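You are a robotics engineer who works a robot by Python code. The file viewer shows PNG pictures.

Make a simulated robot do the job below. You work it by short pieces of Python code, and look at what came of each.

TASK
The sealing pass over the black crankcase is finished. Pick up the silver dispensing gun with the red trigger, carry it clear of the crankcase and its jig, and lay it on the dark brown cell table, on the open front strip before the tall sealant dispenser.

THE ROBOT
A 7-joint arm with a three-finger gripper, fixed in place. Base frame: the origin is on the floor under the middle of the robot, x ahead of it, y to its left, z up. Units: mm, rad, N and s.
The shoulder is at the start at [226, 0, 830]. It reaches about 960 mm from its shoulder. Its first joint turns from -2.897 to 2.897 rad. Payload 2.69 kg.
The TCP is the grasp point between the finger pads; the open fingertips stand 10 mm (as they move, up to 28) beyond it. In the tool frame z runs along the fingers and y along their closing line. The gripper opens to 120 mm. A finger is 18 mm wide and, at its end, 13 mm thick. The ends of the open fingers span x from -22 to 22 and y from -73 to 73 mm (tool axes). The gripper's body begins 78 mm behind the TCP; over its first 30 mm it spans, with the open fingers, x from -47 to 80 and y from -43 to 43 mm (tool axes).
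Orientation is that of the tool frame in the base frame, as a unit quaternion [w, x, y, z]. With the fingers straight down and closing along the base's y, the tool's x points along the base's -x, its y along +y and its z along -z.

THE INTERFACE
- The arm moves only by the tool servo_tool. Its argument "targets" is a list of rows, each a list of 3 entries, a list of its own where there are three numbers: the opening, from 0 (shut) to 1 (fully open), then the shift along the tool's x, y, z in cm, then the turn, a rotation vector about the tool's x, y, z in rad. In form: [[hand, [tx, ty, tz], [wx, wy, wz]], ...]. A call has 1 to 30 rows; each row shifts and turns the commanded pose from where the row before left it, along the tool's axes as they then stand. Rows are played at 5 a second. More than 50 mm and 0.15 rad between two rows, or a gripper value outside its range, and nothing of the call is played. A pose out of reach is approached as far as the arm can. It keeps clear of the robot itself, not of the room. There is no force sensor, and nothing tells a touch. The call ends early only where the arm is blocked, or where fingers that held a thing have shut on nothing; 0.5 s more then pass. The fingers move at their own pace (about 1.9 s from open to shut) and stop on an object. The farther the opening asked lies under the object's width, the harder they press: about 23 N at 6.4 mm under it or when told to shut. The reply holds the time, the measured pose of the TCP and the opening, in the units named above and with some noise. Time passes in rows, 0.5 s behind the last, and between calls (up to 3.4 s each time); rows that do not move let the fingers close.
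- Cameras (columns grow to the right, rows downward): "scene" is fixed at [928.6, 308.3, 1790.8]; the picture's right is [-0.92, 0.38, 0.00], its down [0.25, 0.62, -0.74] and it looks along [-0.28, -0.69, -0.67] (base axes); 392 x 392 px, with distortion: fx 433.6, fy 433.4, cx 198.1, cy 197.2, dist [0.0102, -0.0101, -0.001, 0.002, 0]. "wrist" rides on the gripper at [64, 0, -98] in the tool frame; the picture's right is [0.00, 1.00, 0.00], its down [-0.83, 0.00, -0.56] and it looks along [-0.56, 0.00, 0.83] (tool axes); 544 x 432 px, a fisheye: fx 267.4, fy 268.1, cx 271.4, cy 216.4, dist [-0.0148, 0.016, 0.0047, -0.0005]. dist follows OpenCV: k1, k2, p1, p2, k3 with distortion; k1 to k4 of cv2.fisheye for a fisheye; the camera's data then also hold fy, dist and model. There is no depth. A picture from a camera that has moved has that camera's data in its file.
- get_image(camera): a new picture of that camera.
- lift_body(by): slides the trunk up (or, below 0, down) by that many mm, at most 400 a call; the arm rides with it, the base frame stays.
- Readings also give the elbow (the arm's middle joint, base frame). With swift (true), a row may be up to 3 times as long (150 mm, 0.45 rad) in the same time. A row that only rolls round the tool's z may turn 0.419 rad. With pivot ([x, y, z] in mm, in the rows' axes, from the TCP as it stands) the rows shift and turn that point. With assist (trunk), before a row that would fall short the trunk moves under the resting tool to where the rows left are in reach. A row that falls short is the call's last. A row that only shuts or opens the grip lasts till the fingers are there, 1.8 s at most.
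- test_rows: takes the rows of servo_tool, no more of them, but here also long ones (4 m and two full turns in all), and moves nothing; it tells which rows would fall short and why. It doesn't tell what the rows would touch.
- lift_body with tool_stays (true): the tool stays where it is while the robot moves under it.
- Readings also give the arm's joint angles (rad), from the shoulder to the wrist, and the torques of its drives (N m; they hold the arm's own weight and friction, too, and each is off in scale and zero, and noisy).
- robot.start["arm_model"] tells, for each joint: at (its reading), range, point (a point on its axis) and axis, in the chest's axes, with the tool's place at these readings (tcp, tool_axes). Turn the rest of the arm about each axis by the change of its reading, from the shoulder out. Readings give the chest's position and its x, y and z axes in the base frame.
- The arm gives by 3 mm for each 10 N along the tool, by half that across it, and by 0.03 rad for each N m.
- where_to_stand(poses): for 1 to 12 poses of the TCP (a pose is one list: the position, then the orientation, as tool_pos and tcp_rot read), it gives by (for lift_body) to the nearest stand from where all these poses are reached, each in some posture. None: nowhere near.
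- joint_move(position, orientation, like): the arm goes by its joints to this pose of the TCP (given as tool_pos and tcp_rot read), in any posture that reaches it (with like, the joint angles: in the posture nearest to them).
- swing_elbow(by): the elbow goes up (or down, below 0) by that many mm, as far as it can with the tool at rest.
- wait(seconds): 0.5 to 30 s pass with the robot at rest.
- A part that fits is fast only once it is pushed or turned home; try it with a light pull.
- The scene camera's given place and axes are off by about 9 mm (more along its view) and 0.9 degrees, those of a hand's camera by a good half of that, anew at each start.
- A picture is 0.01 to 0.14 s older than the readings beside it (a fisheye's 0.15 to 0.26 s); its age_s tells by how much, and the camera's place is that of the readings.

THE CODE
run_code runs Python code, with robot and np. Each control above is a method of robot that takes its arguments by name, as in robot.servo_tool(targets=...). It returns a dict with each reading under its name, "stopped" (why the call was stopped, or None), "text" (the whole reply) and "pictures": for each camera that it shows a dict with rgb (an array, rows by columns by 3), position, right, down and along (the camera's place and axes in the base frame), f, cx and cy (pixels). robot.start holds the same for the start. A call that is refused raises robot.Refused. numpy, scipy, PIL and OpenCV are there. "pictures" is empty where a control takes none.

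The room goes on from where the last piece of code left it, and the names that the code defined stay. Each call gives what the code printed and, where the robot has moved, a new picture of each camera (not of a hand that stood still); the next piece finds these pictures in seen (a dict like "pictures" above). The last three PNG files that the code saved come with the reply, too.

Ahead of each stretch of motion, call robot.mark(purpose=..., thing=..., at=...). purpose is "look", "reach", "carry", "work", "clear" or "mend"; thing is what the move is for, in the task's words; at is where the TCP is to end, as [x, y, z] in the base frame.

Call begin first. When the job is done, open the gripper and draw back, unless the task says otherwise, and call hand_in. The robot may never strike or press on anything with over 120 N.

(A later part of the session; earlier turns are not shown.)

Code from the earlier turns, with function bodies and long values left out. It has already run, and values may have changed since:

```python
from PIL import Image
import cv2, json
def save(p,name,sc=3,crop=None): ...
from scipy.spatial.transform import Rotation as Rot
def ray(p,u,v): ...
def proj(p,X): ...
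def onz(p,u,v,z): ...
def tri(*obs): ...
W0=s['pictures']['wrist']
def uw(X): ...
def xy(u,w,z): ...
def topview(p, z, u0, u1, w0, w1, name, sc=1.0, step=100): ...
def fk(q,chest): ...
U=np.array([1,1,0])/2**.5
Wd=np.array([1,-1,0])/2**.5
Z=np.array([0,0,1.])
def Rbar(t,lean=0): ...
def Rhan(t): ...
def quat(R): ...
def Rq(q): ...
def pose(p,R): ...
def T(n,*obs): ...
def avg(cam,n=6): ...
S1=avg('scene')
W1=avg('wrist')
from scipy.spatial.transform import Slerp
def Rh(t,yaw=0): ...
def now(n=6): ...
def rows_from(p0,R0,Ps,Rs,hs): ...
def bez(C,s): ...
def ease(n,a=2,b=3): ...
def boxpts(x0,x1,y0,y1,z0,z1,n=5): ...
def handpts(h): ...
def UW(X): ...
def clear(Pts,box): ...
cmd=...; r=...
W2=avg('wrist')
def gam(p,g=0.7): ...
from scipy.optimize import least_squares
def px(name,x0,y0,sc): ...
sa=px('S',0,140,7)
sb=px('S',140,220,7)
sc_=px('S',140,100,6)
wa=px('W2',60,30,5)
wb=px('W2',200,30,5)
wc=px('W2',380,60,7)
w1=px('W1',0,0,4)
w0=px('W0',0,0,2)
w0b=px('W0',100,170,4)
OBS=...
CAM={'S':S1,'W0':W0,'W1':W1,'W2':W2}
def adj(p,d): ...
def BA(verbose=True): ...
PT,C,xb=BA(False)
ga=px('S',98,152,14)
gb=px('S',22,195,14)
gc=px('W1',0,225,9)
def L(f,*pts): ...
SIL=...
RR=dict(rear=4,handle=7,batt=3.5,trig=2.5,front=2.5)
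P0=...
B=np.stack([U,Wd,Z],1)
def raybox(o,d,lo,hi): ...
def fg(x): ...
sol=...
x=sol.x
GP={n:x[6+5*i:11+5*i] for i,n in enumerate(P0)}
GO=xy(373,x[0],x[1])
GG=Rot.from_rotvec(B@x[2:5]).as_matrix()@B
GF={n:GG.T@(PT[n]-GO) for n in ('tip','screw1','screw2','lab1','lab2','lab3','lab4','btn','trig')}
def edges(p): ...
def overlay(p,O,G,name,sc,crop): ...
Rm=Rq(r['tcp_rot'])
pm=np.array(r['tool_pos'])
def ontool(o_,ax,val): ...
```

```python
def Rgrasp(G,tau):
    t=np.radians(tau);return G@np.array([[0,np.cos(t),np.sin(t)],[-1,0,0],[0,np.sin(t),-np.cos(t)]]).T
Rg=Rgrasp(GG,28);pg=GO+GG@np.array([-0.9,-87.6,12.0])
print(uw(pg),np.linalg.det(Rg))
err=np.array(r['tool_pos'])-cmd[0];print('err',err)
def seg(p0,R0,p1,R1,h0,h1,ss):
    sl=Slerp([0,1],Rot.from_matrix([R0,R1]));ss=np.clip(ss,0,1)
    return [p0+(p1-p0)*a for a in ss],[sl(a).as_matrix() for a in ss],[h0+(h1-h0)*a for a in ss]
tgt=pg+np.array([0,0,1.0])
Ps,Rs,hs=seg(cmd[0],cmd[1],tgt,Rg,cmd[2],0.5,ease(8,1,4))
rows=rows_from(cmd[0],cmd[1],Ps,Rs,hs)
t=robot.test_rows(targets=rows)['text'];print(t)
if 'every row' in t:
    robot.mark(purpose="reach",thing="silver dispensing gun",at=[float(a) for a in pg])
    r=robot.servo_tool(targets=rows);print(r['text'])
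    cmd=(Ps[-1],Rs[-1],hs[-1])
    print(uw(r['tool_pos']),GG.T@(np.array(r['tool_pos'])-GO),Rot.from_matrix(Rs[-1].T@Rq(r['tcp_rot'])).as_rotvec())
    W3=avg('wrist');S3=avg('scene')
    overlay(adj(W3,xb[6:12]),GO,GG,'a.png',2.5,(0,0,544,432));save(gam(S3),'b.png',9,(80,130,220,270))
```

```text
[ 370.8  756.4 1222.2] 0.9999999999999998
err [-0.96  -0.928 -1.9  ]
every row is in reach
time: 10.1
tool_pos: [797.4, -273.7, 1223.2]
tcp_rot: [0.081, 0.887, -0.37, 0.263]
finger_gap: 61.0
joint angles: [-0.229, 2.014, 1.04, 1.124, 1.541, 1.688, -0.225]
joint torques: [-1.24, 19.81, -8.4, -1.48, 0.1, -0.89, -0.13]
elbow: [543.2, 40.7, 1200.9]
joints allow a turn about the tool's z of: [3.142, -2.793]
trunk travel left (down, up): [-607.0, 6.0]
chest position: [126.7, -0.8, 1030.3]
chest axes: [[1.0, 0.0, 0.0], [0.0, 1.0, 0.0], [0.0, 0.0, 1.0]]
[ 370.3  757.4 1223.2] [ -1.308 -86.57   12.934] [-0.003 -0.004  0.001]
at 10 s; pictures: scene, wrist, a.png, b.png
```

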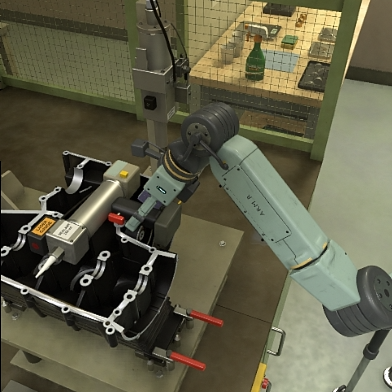

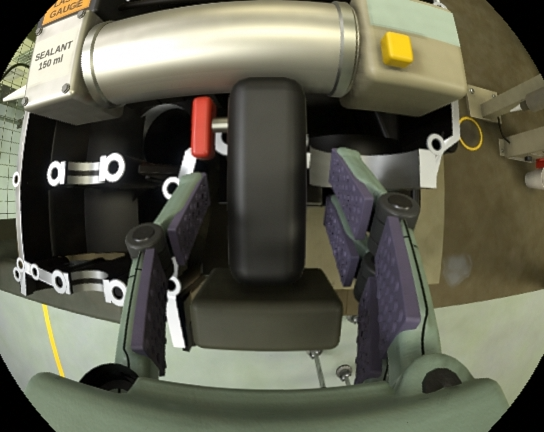

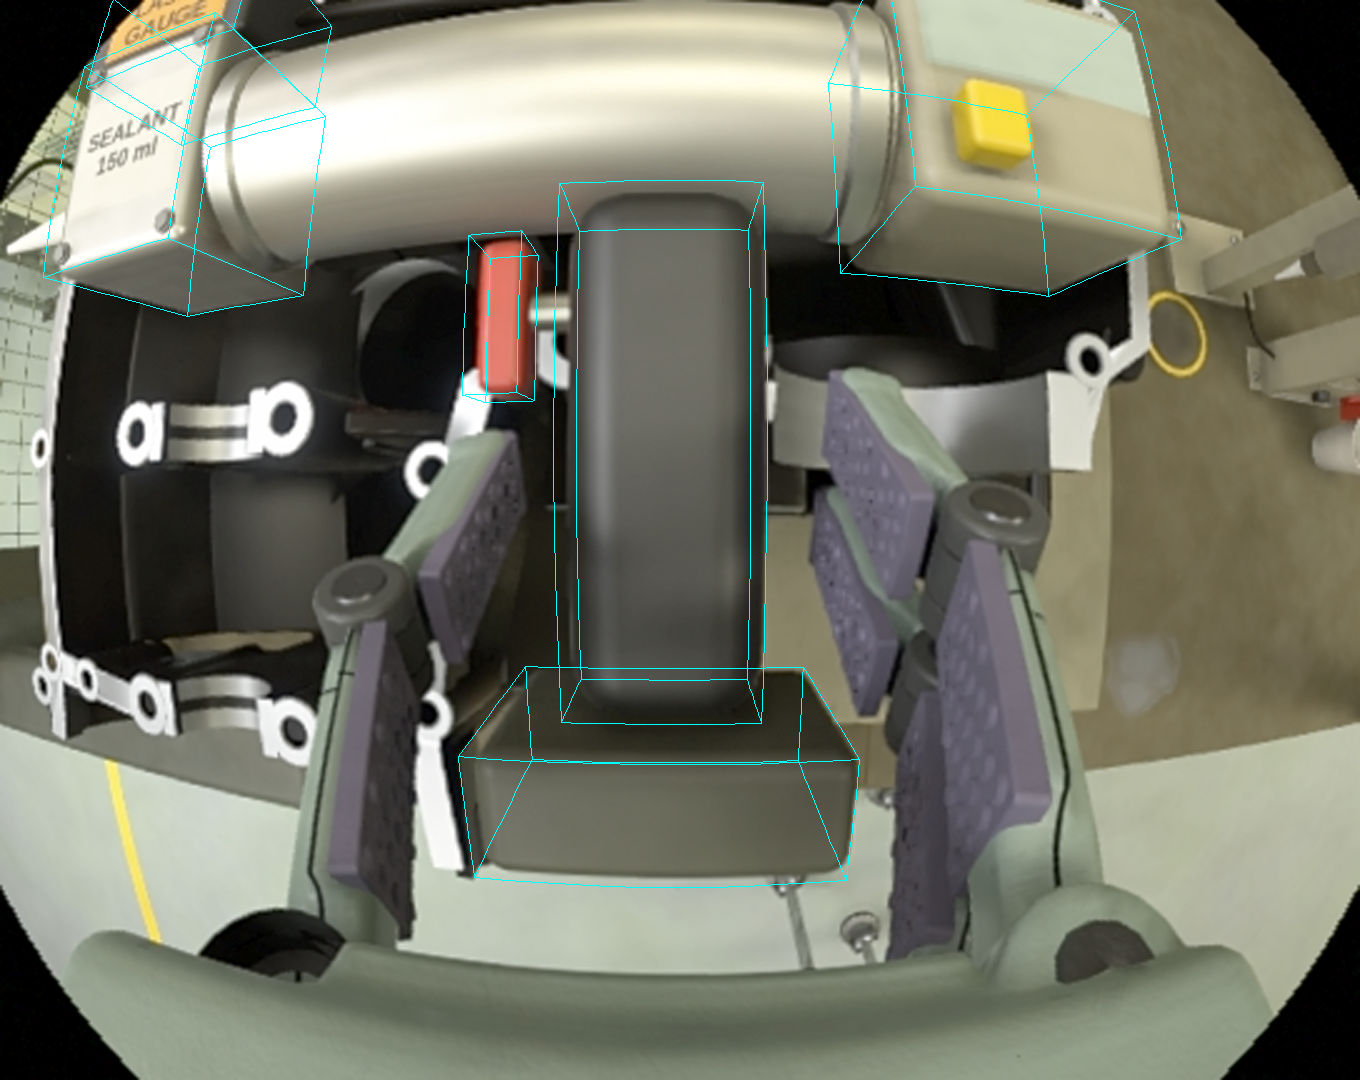

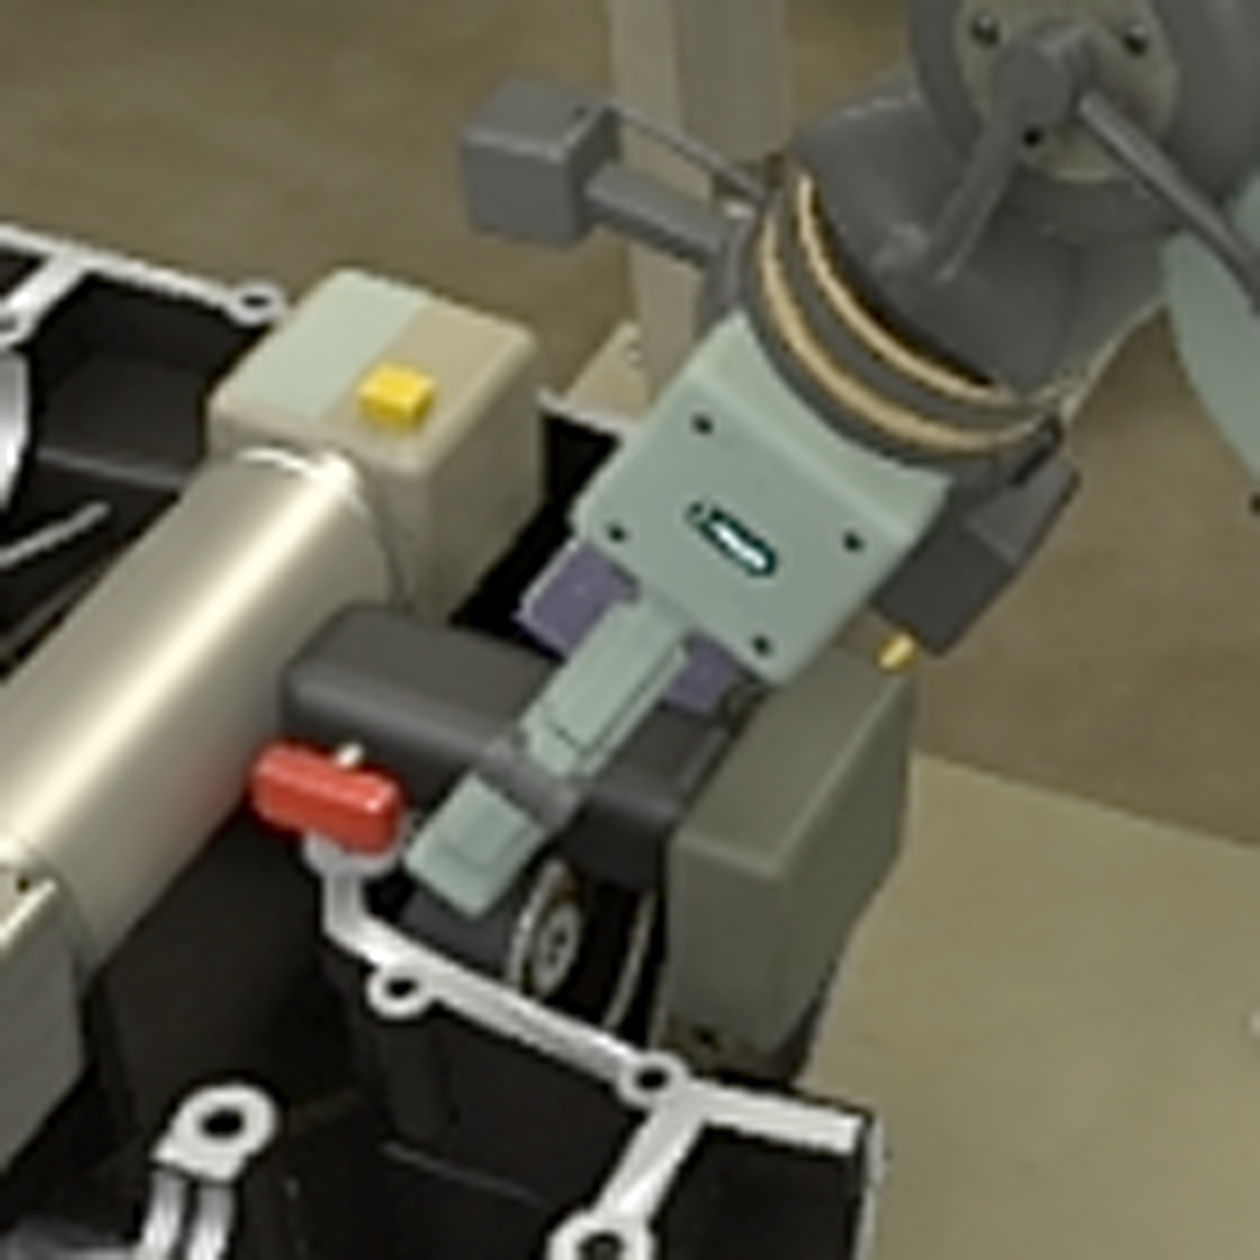

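```python
w3=px('W3',0,0,2.5);CAM['W3']=W3
for n,o_ in dict(h1=w3(284,415),h2=w3(140,431),h5=w3(149,704),h6=w3(87,680),h7=w3(51,661),h8=w3(42,686),h9=w3(40,449),h15=w3(1088,357),screw1=w3(61,252),screw2=w3(164,219),btn=w3(999,115,1),tip=w3(8,250),trig=w3(505,319,1.5)).items():OBS[n].append(o_)
OBS['h16']=[sa(1026,901),w3(291,729)]
PT,C,xb=BA(False)
for n in ('h1','trig','screw1','bat2','tb_post1','cuptop','foot2'):print(n,uw(PT[n]))
SIL['handle']+=L(w3,(569,300),(568,450),(572,600),(764,300),(768,480),(764,620),(665,193))
SIL['batt']+=L(w3,(467,790),(660,876),(853,790),(830,712),(500,705),(550,669),(780,670))
SIL['trig']+=L(w3,(477,330),(505,240),(535,280),(508,398))
SIL['rear']+=L(w3,(950,278),(1110,268),(1160,150))
SIL['front']+=L(w3,(130,305),(250,303))
SIL['barrel']+=L(w3,(400,248),(800,234),(400,27),(600,3))
sol=least_squares(fg,sol.x,loss='soft_l1',x_scale='jac')
x=sol.x;print(x[:2],np.degrees(x[2:5]),x[5],sol.cost)
GP.update({n:x[6+5*i:11+5*i] for i,n in enumerate(P0)});print(GP)
GO=xy(373,x[0],x[1]);GG=Rot.from_rotvec(B@x[2:5]).as_matrix()@B
GF={n:GG.T@(PT[n]-GO) for n in ('tip','screw1','screw2','lab1','lab2','lab3','lab4','btn','trig')}
Rm=Rq(r['tcp_rot']);pm=np.array(r['tool_pos'])
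print('tcp in gun',GG.T@(pm-GO));print(GG.T@Rm)
s3b=px('S',80,130,9)
for o_,xv in zip(L(w3,(514,433),(526,506),(833,371),(823,453),(820,492),(810,560)),(9,-9,22,4,-4,-22)):
    q=ontool(o_,0,xv);print(q,'gun',(GG.T@(Rm@q+pm-GO)).round(1),uw(Rm@q+pm))
for o_ in L(s3b,(405,865),(470,918),(615,534),(762,644)):print('scene',ontool(o_,1,-43))
```

```text
scene [ 0.294  1.823  1.848 -0.005  0.003  0.006] wrist [ 1.998 -0.687 -0.168 -0.006 -0.003 -0.003] sd [0.921 1.477 2.537 0.003 0.002 0.004] cost 26.62021858381734
h1 [ 473.2  785.1 1194. ]
trig [ 403.7  798.9 1214.5]
screw1 [ 506.2  818.9 1250.1]
bat2 [ 402.5  695.2 1233.4]
tb_post1 [615.2 583.  738.8]
cuptop [-395.2  860.2  825.3]
foot2 [-250.7  918.4  756.7]
[ 845.471 1215.509] [-3.931  3.12   0.636] 26.317727338393976 26.876192193255797
{'rear': array([-103.87 ,  -44.335,  -28.082,   27.763,   27.56 ]), 'handle': array([ -19.85 ,   17.31 , -123.276,  -23.099,   13.314]), 'batt': array([ -35.187,   33.95 , -150.566, -125.087,   27.462]), 'trig': array([ 25.757,  36.161, -62.082, -30.558,   7.977]), 'front': array([ 96.257, 139.774, -27.685,  27.645,  27.981]), 'laser': array([ 96., 146.,  27.,  56.,  21.])}
tcp in gun [ -1.127 -87.372  13.817]
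[[-0.001 -1.    -0.004]
 [ 0.884 -0.003  0.468]
 [ 0.468  0.003 -0.884]]
[  9.  -30.8  21.1] gun [ 29.6 -69.4  -0.7] [ 401.9  775.9 1211.6]
[ -9.  -30.6  22.5] gun [ 29.4 -84.7 -10.4] [ 402.1  761.3 1200.9]
[22.  32.  21.9] gun [-33.3 -57.8   4.9] [ 339.   787.9 1214.6]
[ 4.  31.8 22.3] gun [-33.  -73.5  -3.9] [ 339.6  772.8 1204.8]
[-4.  31.7 20.2] gun [-32.9 -81.6  -5.8] [ 339.7  764.9 1202.3]
[-22.   31.7  21.1] gun [-32.9 -97.  -15. ] [ 340.1  750.1 1192.1]
scene [  9.1 -43.   18.4]
scene [ -7.9 -43.   19.3]
scene [ 17.4 -43.  -97.8]
scene [-16.2 -43.  -98.9]
at 10 s; pictures: none, as the robot has not moved
```

```python
tq0=np.array(r['joint torques'])
tgt=cmd[0]-3*GG[:,2]
rows=rows_from(cmd[0],cmd[1],[tgt,tgt],[cmd[1]]*2,[0.42,0.0])
robot.mark(purpose="reach",thing="silver dispensing gun",at=[float(a) for a in tgt])
r=robot.servo_tool(targets=rows);print(r['text'])
cmd=(tgt,cmd[1],0.0)
print(uw(r['tool_pos']),GG.T@(np.array(r['tool_pos'])-GO))
W4=avg('wrist');S4=avg('scene');r4=r
overlay(adj(W4,xb[6:12]),GO,GG,'a.png',2.5,(0,0,544,432));save(gam(S4),'b.png',9,(80,130,220,270))
```

```text
time: 11.4
tool_pos: [797.5, -273.8, 1220.3]
tcp_rot: [0.08, 0.887, -0.37, 0.264]
finger_gap: 37.9
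joint angles: [-0.234, 2.011, 1.042, 1.134, 1.543, 1.684, -0.23]
joint torques: [-2.39, 19.98, -7.76, -2.79, 0.61, -0.39, -0.22]
elbow: [542.5, 43.2, 1198.8]
joints allow a turn about the tool's z of: [3.142, -2.793]
trunk travel left (down, up): [-607.0, 6.0]
chest position: [126.6, -1.0, 1030.3]
chest axes: [[1.0, 0.0, 0.0001], [0.0, 1.0, 0.0002], [-0.0001, -0.0002, 1.0]]
[ 370.3  757.5 1220.3] [ -1.286 -87.43   10.918]
at 11 s; pictures: scene, wrist, a.png, b.png
```

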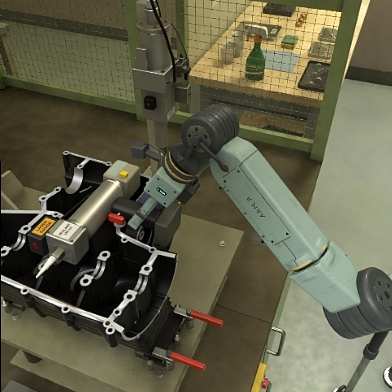

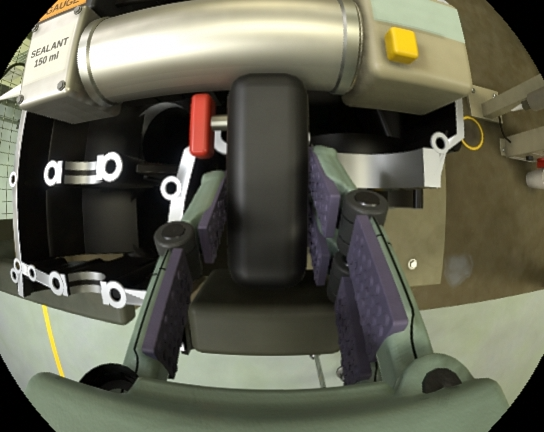

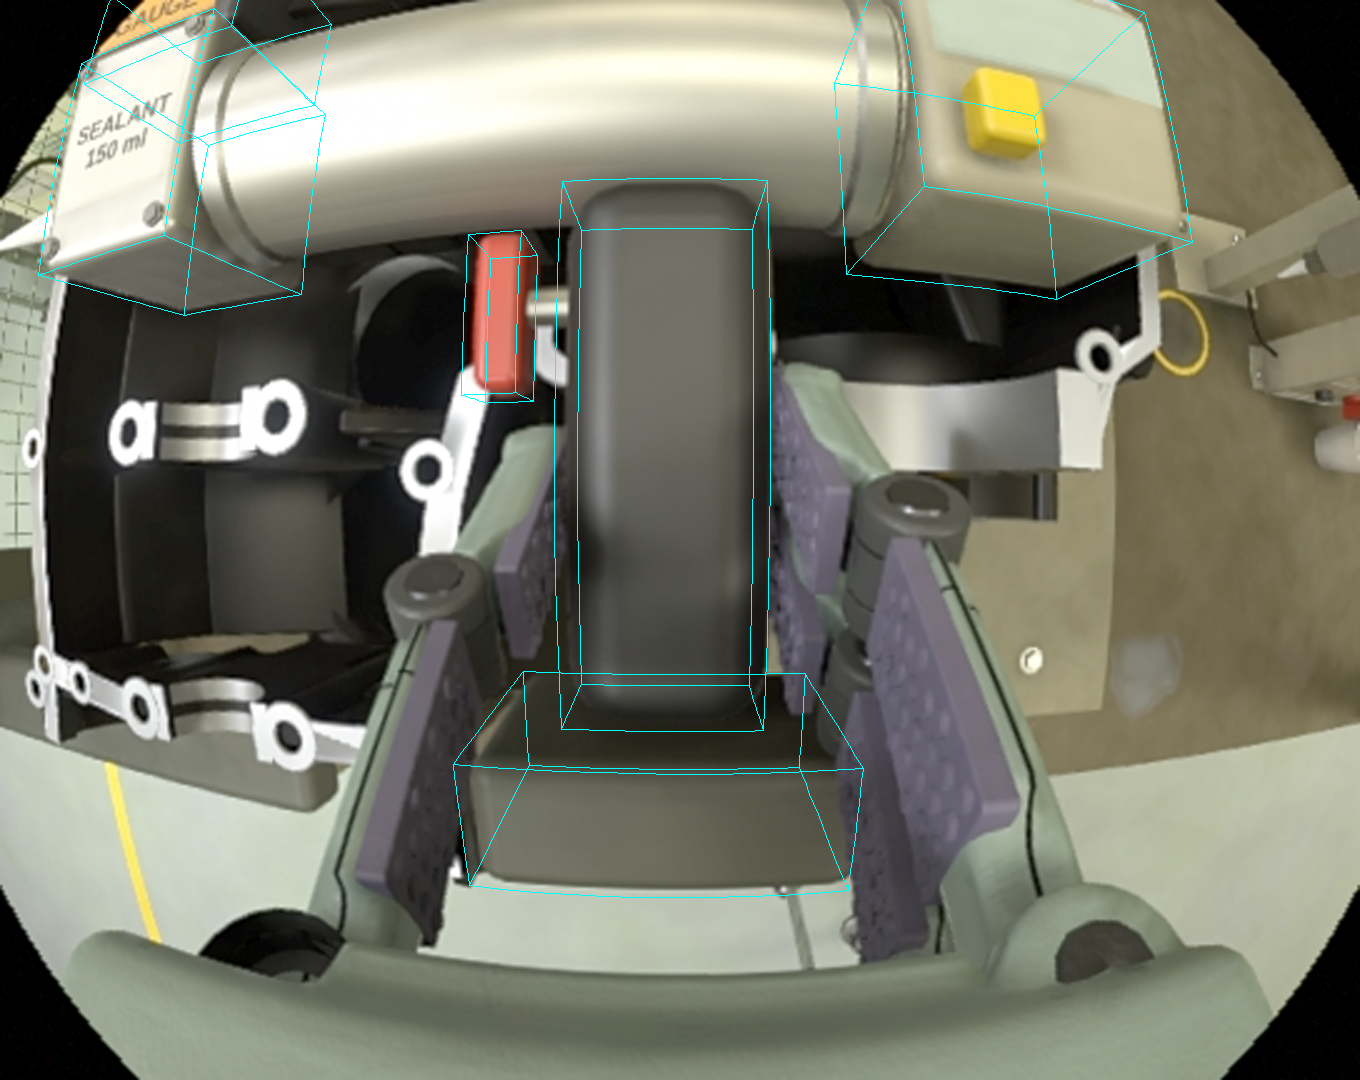

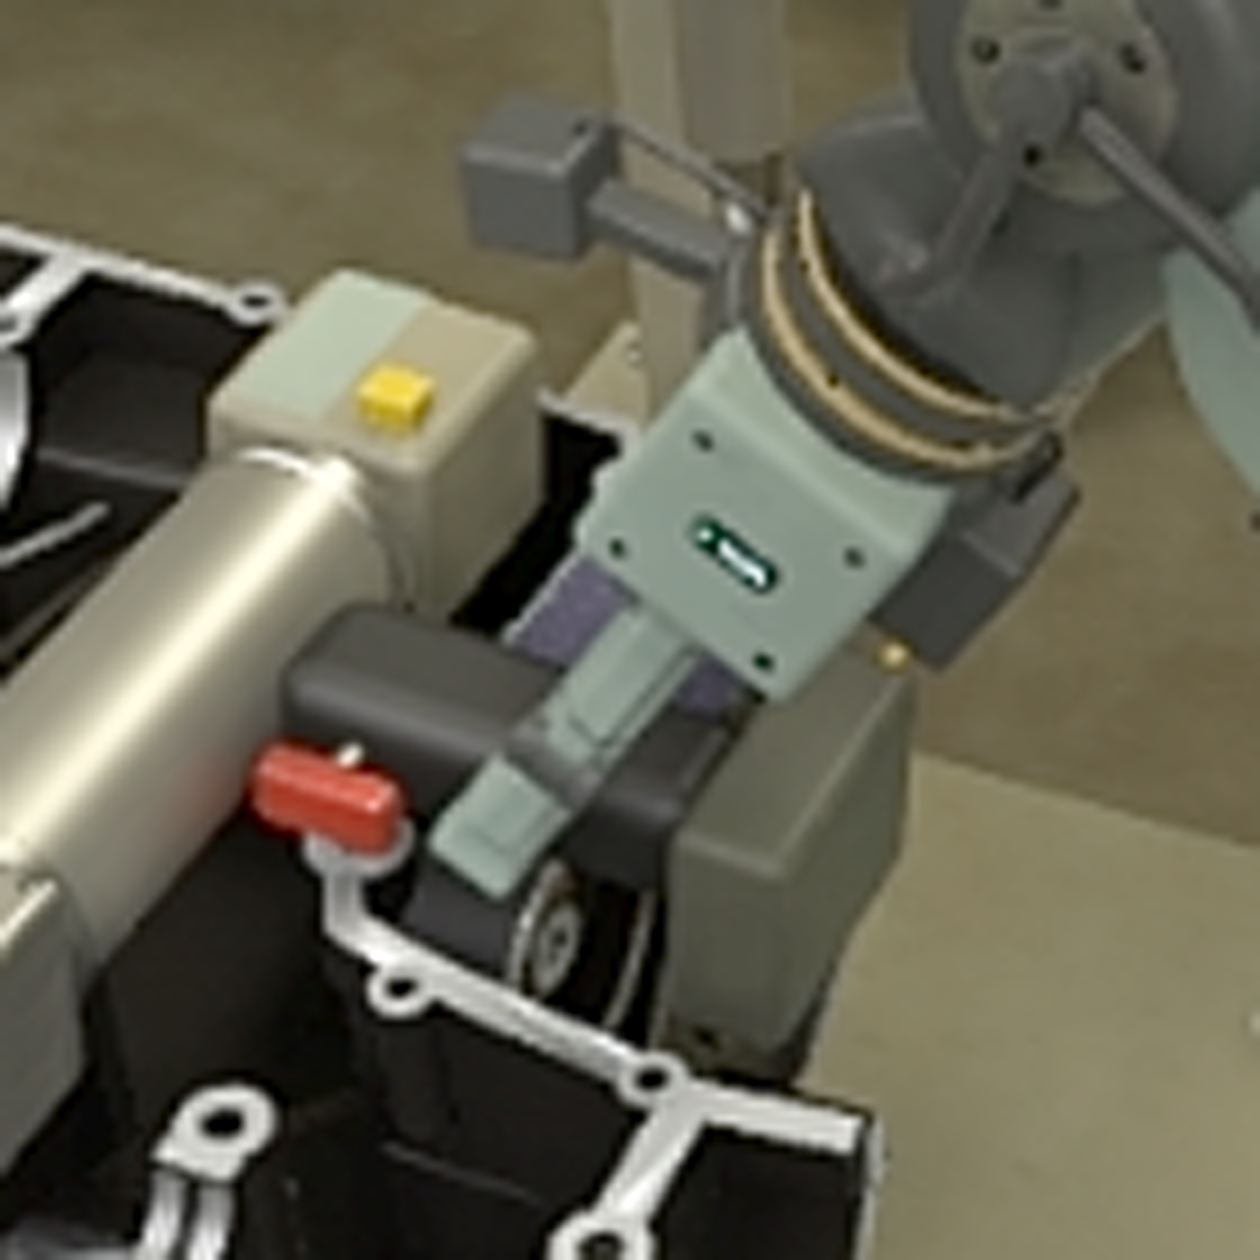

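```python
print('disp label',uw(tri((C['S'],515/3,340/3),(C['W2'],)+wc(1035,437)[1:3])[0]))
place=xy(-230,635,782)
tgt=cmd[0]+np.array([0,0,80.])
Ps,Rs,hs=seg(cmd[0],cmd[1],tgt,cmd[1],0,0,ease(8,3,2))
rows=rows_from(cmd[0],cmd[1],Ps,Rs,hs)
t=robot.test_rows(targets=rows+rows_from(tgt,cmd[1],[xy(0,660,1300),xy(-230,635,1050),place],[Rh(30)]*3,[0]*3))['text'];print(t)
if 'every row' in t:
    robot.mark(purpose="carry",thing="silver dispensing gun",at=[float(a) for a in place])
    r=robot.servo_tool(targets=rows);print(r['text'])
    cmd=(Ps[-1],Rs[-1],hs[-1])
    print(uw(r['tool_pos']),uw(cmd[0]),Rot.from_matrix(Rs[-1].T@Rq(r['tcp_rot'])).as_rotvec())
    W5=avg('wrist');S5=avg('scene');r5=r
    save(gam(W5),'a.png',2.5);save(gam(S5),'b.png',6,(0,90,220,300))
```

```text
disp label [-161.   952.  1087.9]
would fall short: row 9 (row 9: joint 2, 6 at its end (1 is at the shoulder); short by 71.0 mm and 0.0 rad; another posture of the arm reaches the last pose; with assist the robot looks for a place from which the rows are in reach)
at 11 s; pictures: scene, wrist
```

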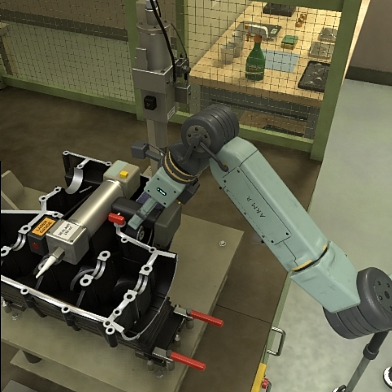

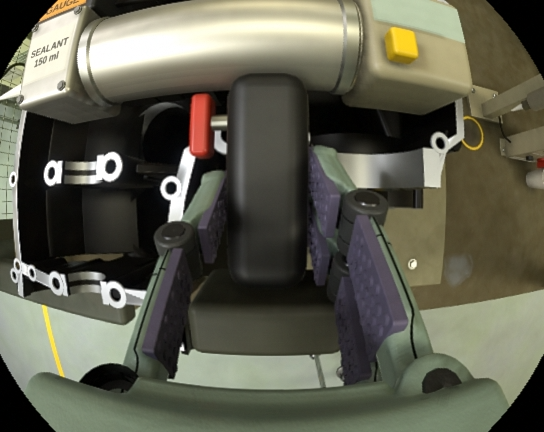

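```python
lift_rows=rows
def carry_path(pa,Ra,pb,Rb,c1,c2,n=26):
    ts=np.linspace(0,1,400);Q=np.array([bez([pa,c1,c2,pb],a) for a in ts])
    d=np.r_[0,np.cumsum(np.linalg.norm(np.diff(Q,axis=0),axis=1))];ss=np.clip(ease(n,3,4),0,1)
    Ps=[bez([pa,c1,c2,pb],np.interp(a*d[-1],d,ts)) for a in ss]
    sl=Slerp([0,1],Rot.from_matrix([Ra,Rb]))
    return Ps,[sl(a**2).as_matrix() for a in ss],[0]*n
for w1_,w2_,z1 in ((757,660,1300),(775,670,1300),(790,690,1300),(790,690,1285)):
    P_,R_,h_=carry_path(tgt,cmd[1],xy(-230,635,850),Rh(30),xy(-60,w1_,z1),xy(-230,w2_,1270),22)
    print(w1_,w2_,robot.test_rows(targets=lift_rows+rows_from(tgt,cmd[1],P_,R_,h_))['text'])
```

```text
757 660 every row is in reach
775 670 every row is in reach
790 690 every row is in reach
790 690 every row is in reach
at 11 s; pictures: scene, wrist
```

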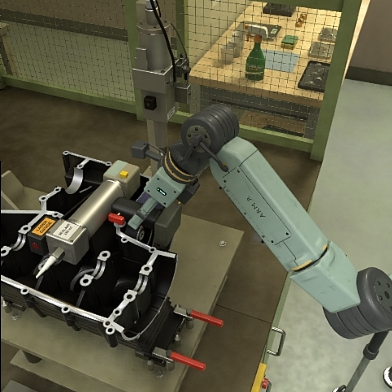

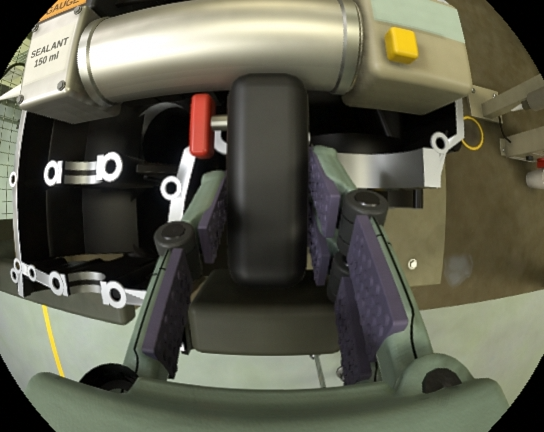

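```python
robot.mark(purpose="carry",thing="silver dispensing gun",at=[float(a) for a in place])
r=robot.servo_tool(targets=lift_rows);print(r['text'])
cmd=(Ps[-1],Rs[-1],hs[-1])
print(uw(r['tool_pos']),uw(cmd[0]),Rot.from_matrix(Rs[-1].T@Rq(r['tcp_rot'])).as_rotvec())
W5=avg('wrist');S5=avg('scene');r5=r
save(gam(W5),'a.png',2.5);save(gam(S5),'b.png',6,(0,90,220,300))
```

```text
time: 13.9
tool_pos: [800.0, -271.5, 1300.0]
tcp_rot: [0.08, 0.89, -0.368, 0.258]
finger_gap: 37.9
joint angles: [-0.037, 2.155, 1.007, 0.73, 1.627, 1.815, -0.049]
joint torques: [-0.28, 28.87, -9.2, 0.56, 0.27, -3.06, 0.09]
elbow: [514.7, -22.1, 1243.3]
joints allow a turn about the tool's z of: [2.967, -2.967]
trunk travel left (down, up): [-607.0, 6.0]
chest position: [127.2, -0.3, 1029.1]
chest axes: [[1.0, 0.0, -0.0012], [0.0, 1.0, 0.0003], [0.0012, -0.0003, 1.0]]
[ 373.7  757.7 1300. ] [ 370.9  756.6 1300.2] [-0.003 -0.015 -0.005]
at 14 s; pictures: scene, wrist, a.png, b.png
```

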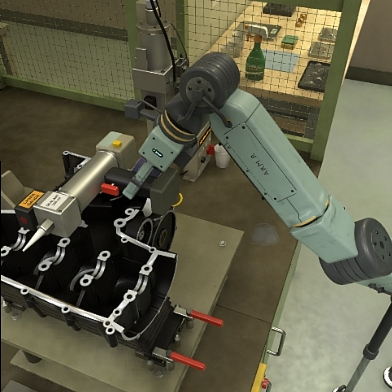

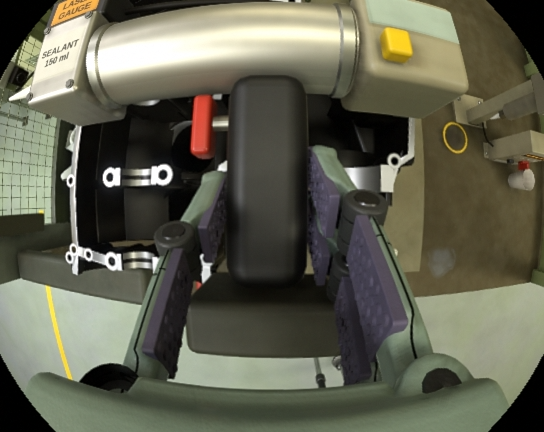

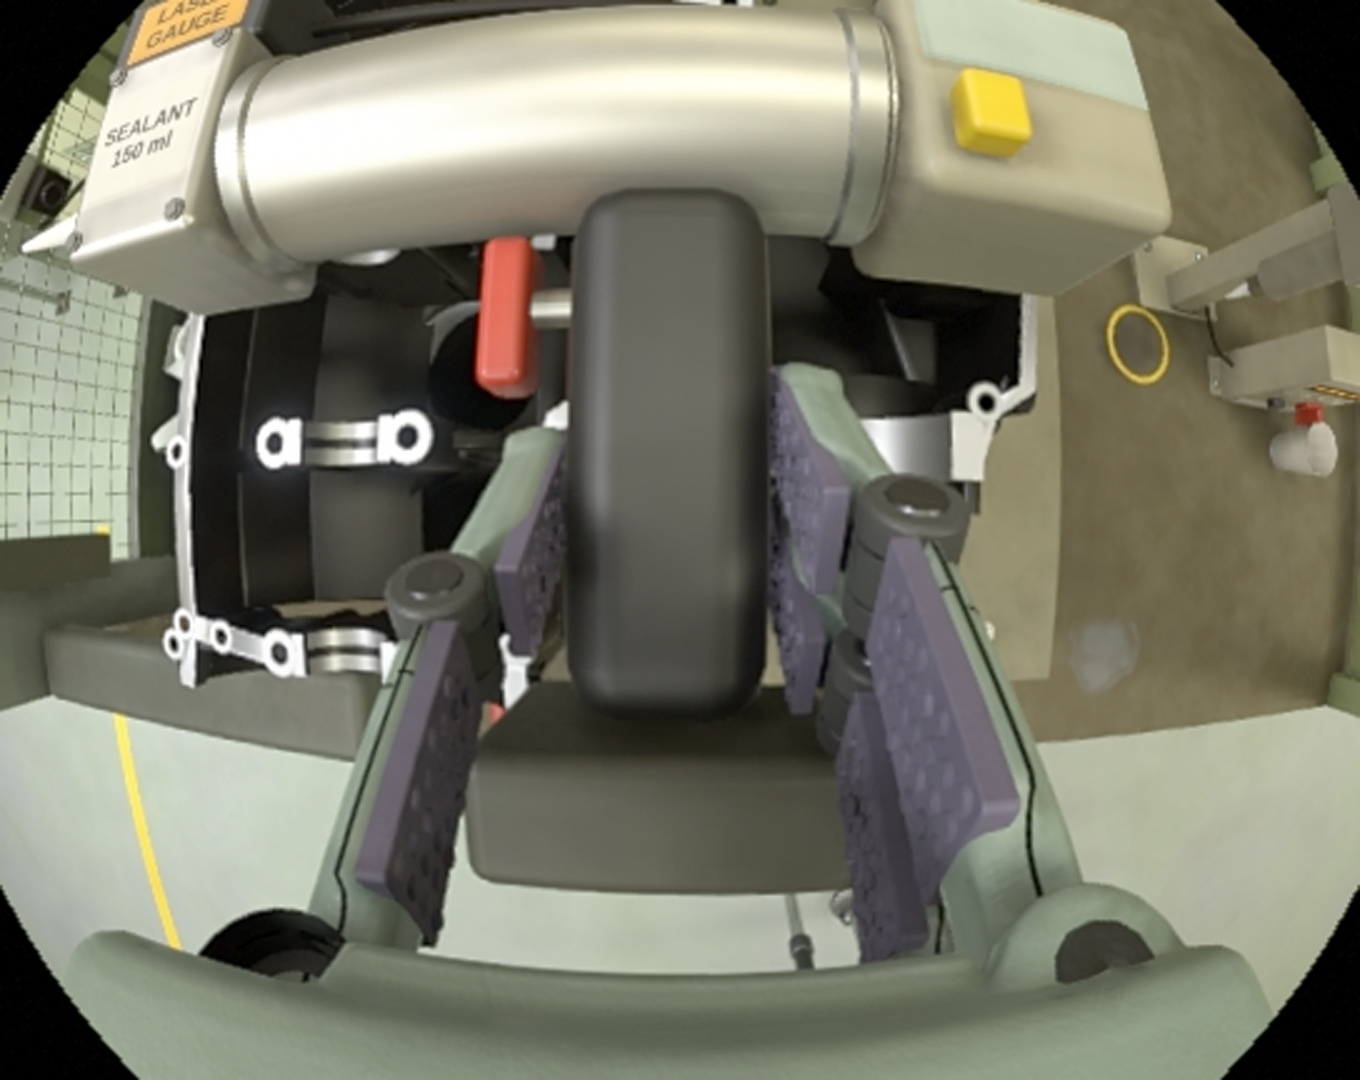

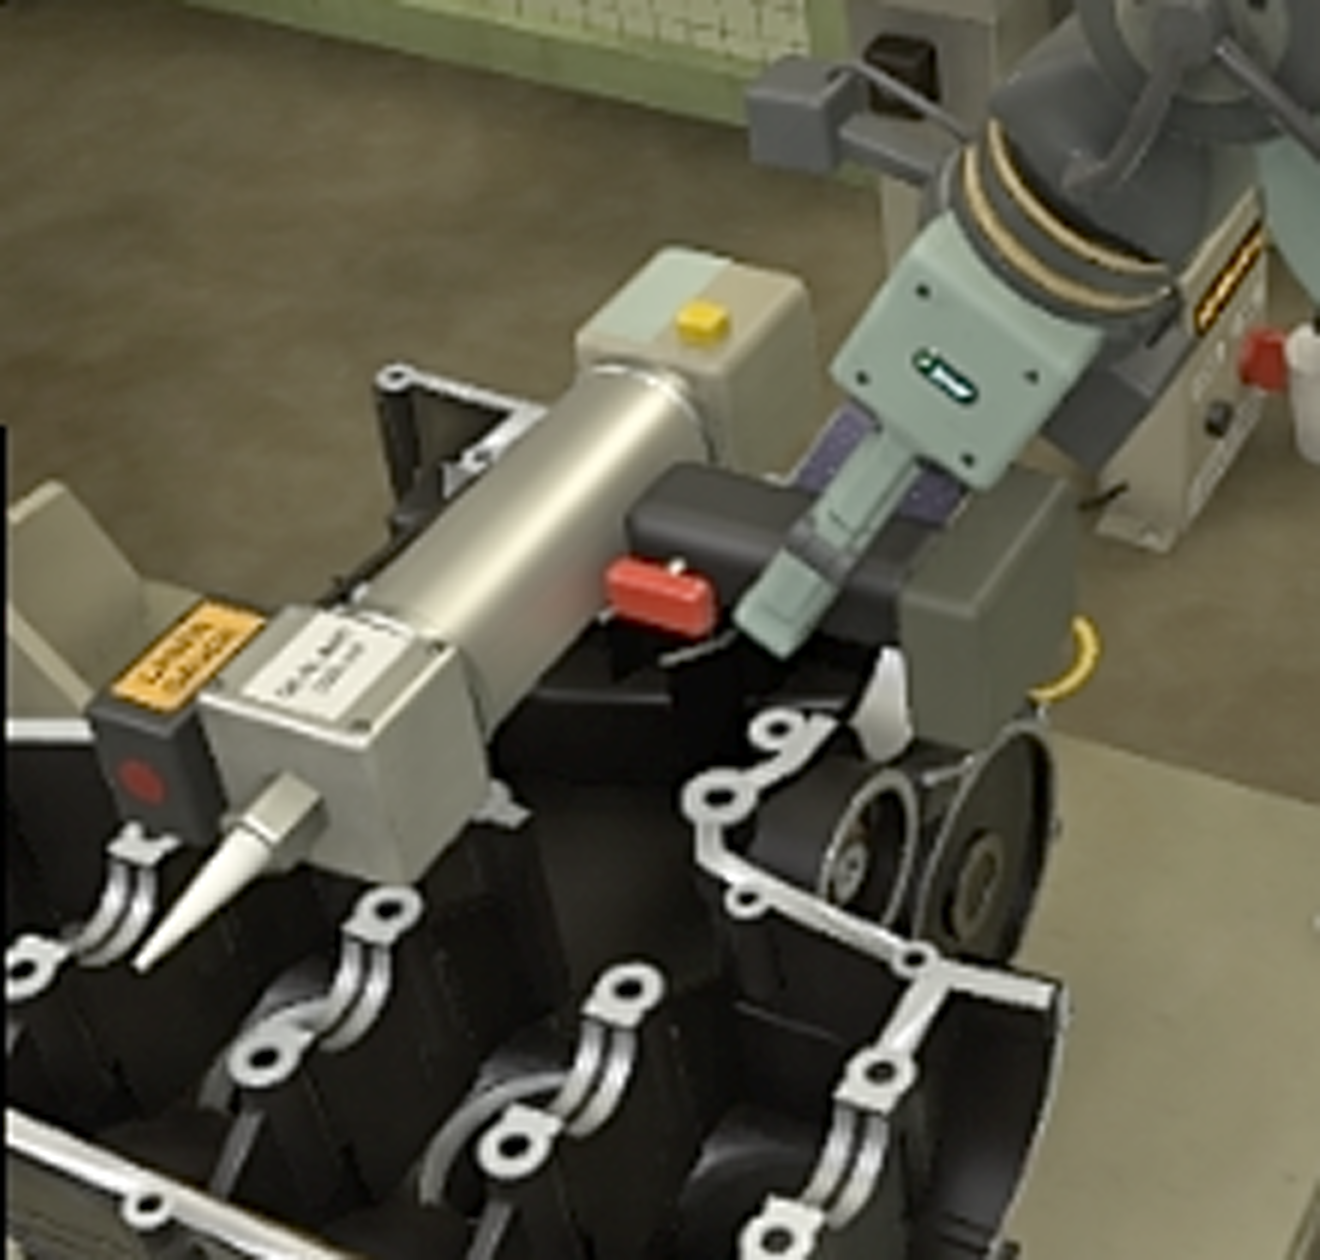

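```python
def gunpose(obs,cams,O0,G0):
    def f(x):
        O=O0+x[:3];G=Rot.from_rotvec(x[3:]).as_matrix()@G0
        return np.concatenate([(proj(cams[o[0]],O+G@GF[n])[0]-o[1:3])/o[3] for n,o in obs])
    so=least_squares(f,np.zeros(6),loss='soft_l1',x_scale='jac');print('res',so.fun.round(1))
    return O0+so.x[:3],Rot.from_rotvec(so.x[3:]).as_matrix()@G0
w5=px('W5',0,0,2.5);s5=px('S',0,90,6)
C5={'S':C['S'],'W5':adj(W5,xb[6:12])}
obs=[('tip',w5(24,250)),('screw1',w5(75,240)),('screw2',w5(175,209)),('btn',w5(997,103,1)),('trig',w5(508,317,1.5)),('lab4',w5(127,65)),('lab3',w5(238,22)),
('tip',s5(139,968)),('screw1',s5(361,725)),('screw2',s5(438,648)),('btn',s5(703,316)),('trig',s5(660,597,1.5)),('lab1',s5(110,688)),('lab2',s5(208,601)),('lab3',s5(267,620)),('lab4',s5(170,713))]
O5,G5=gunpose(obs,C5,GO+[0,0,78],GG)
print(uw(O5),np.degrees(B.T@Rot.from_matrix(G5@B.T).as_rotvec()))
# gun relative to the commanded tool pose
Gt=cmd[1].T@G5;Ot=cmd[1].T@(O5-cmd[0])
Rplace=B@Gt.T
print('tcp in gun',G5.T@(np.array(r5['tool_pos'])-O5),'\n',B.T@Rplace)
gpts=np.vstack([boxpts(q[0],q[1],q[2],q[3],-q[4],q[4],4) for q in GP.values()]+[boxpts(140,206,-7,7,-7,7,3),boxpts(-44,96,-27,27,-27,27,5)])@Gt.T+Ot
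hover=xy(-230,635,835)
P_,R_,h_=carry_path(cmd[0],cmd[1],hover,Rplace,xy(-130,765,1310),xy(-230,665,1330),26)
DISP=(-300,-70,925,1150,740,1700);JIG=(70,600,630,1200,740,945);CASE2=(170,610,665,1100,900,1196);CTL=(-440,-240,820,1000,740,950)
for P,Q in zip(P_,R_):
    H=np.vstack([gpts,handpts(.32)])@Q.T+P
    print(uw(P),[round(clear(H,b)) for b in(CASE2,JIG,DISP,CTL)],round(H[:,2].min()))
crow=rows_from(cmd[0],cmd[1],P_,R_,h_);print(max(np.linalg.norm(w[1]) for w in crow))
print(robot.test_rows(targets=crow+rows_from(hover,Rplace,[xy(-230,635,770)],[Rplace],[0]))['text'])
```

```text
res [ 0.7 -0.1 -0.7  1.7  0.4  0.3 -0.5  0.3  0.1 -0.1 -0.1  3.7  4.9  2.2 -1.  -1.5 -1.3 -0.9 -1.7 -1.4 -1.3 -1.4 -0.3 -0.6 -1.3 -0.8 -1.8 -0.5 -0.3 -1.2 -0.5
 -1.2]
[ 375.4  846.3 1288.6] [1.042 1.848 0.864]
tcp in gun [ -0.035 -88.87    9.78 ] 
 [[-0.014 -1.     0.016]
 [ 0.838 -0.003  0.546]
 [ 0.546 -0.021 -0.838]]
[ 360.3  756.8 1300.4] [61, 312, 334, 589] 1257
[ 338.9  757.  1300.9] [62, 313, 313, 571] 1258
[ 306.9  757.1 1301.5] [63, 314, 281, 545] 1259
[ 264.2  756.7 1302.4] [64, 314, 239, 511] 1259
[ 221.5  755.7 1303.1] [66, 315, 198, 478] 1260
[ 178.8  754.  1303.5] [68, 316, 158, 447] 1261
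[ 136.2  751.6 1303.4] [69, 317, 119, 417] 1261
[  93.7  748.2 1302.5] [69, 317, 86, 389] 1260
[  51.2  743.7 1300.4] [68, 317, 66, 363] 1258
[   9.1  738.1 1296.3] [66, 314, 68, 339] 1254
[ -32.4  731.1 1289.4] [80, 307, 75, 317] 1247
[ -72.7  722.5 1278.2] [76, 297, 83, 294] 1236
[-110.4  712.4 1261.1] [87, 282, 90, 271] 1220
[-143.5  701.1 1236.7] [107, 265, 83, 245] 1195
[-170.   689.8 1205.3] [130, 243, 90, 215] 1164
[-189.6  679.4 1168.9] [150, 216, 100, 179] 1128
[-203.4  670.2 1129.6] [164, 182, 109, 143] 1089
[-213.   662.4 1088.7] [173, 148, 117, 106] 1049
[-219.6  655.7 1047.1] [180, 118, 124, 74] 1007
[-224.1  650.1 1005. ] [185, 96, 129, 54] 966
[-227.   645.3  962.6] [188, 88, 134, 57] 924
[-228.8  641.2  920.2] [190, 90, 138, 61] 882
[-229.6  638.5  886.1] [191, 91, 141, 64] 848
[-229.9  636.6  860.6] [196, 91, 142, 66] 823
[-230.   635.5  843.5] [200, 91, 144, 67] 805
[-230.  635.  835.] [203, 91, 144, 67] 797
4.270359402487967
every row is in reach
at 14 s; pictures: scene, wrist
```

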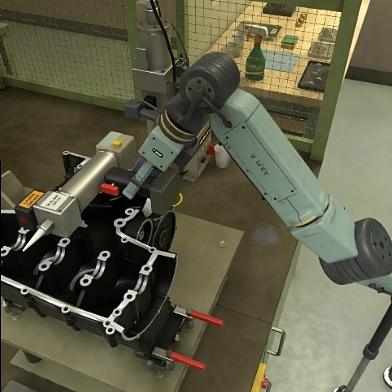

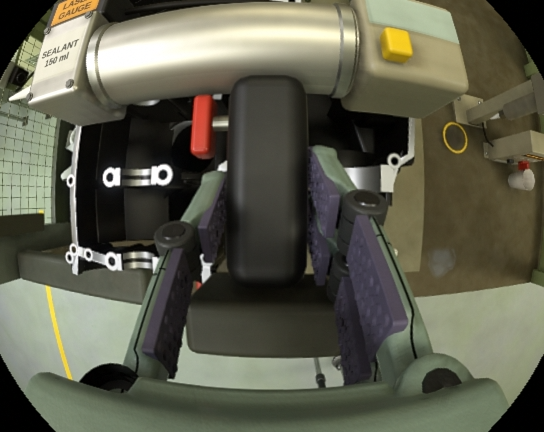

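```python
robot.mark(purpose="carry",thing="silver dispensing gun",at=[float(a) for a in place])
r=robot.servo_tool(targets=crow);print(r['text'])
cmd=(P_[-1],R_[-1],0.0)
print(uw(r['tool_pos']),uw(cmd[0]),Rot.from_matrix(cmd[1].T@Rq(r['tcp_rot'])).as_rotvec(),'elbow',uw(r['elbow']))
W6=avg('wrist');S6=avg('scene');r6=r
save(gam(W6),'a.png',2.5);save(gam(S6),'b.png',7,(160,120,340,290))
```

```text
time: 19.8
tool_pos: [286.8, -610.5, 835.6]
tcp_rot: [0.101, 0.884, -0.372, 0.264]
finger_gap: 37.9
joint angles: [0.771, 1.625, 1.614, 1.724, 2.093, 1.613, -1.7]
joint torques: [-0.74, 26.22, -15.9, -1.44, 3.26, 0.72, 0.05]
elbow: [459.6, -276.2, 1050.8]
joints allow a turn about the tool's z of: [4.712, -1.745]
trunk travel left (down, up): [-607.0, 6.0]
chest position: [126.4, 0.2, 1030.9]
chest axes: [[1.0, 0.0, -0.0005], [0.0, 1.0, 0.0008], [0.0005, -0.0008, 1.0]]
[-228.9  634.5  835.6] [-230.  635.  835.] [-0.004 -0.005  0.001] elbow [ 129.7  520.3 1050.8]
at 20 s; pictures: scene, wrist, a.png, b.png
```

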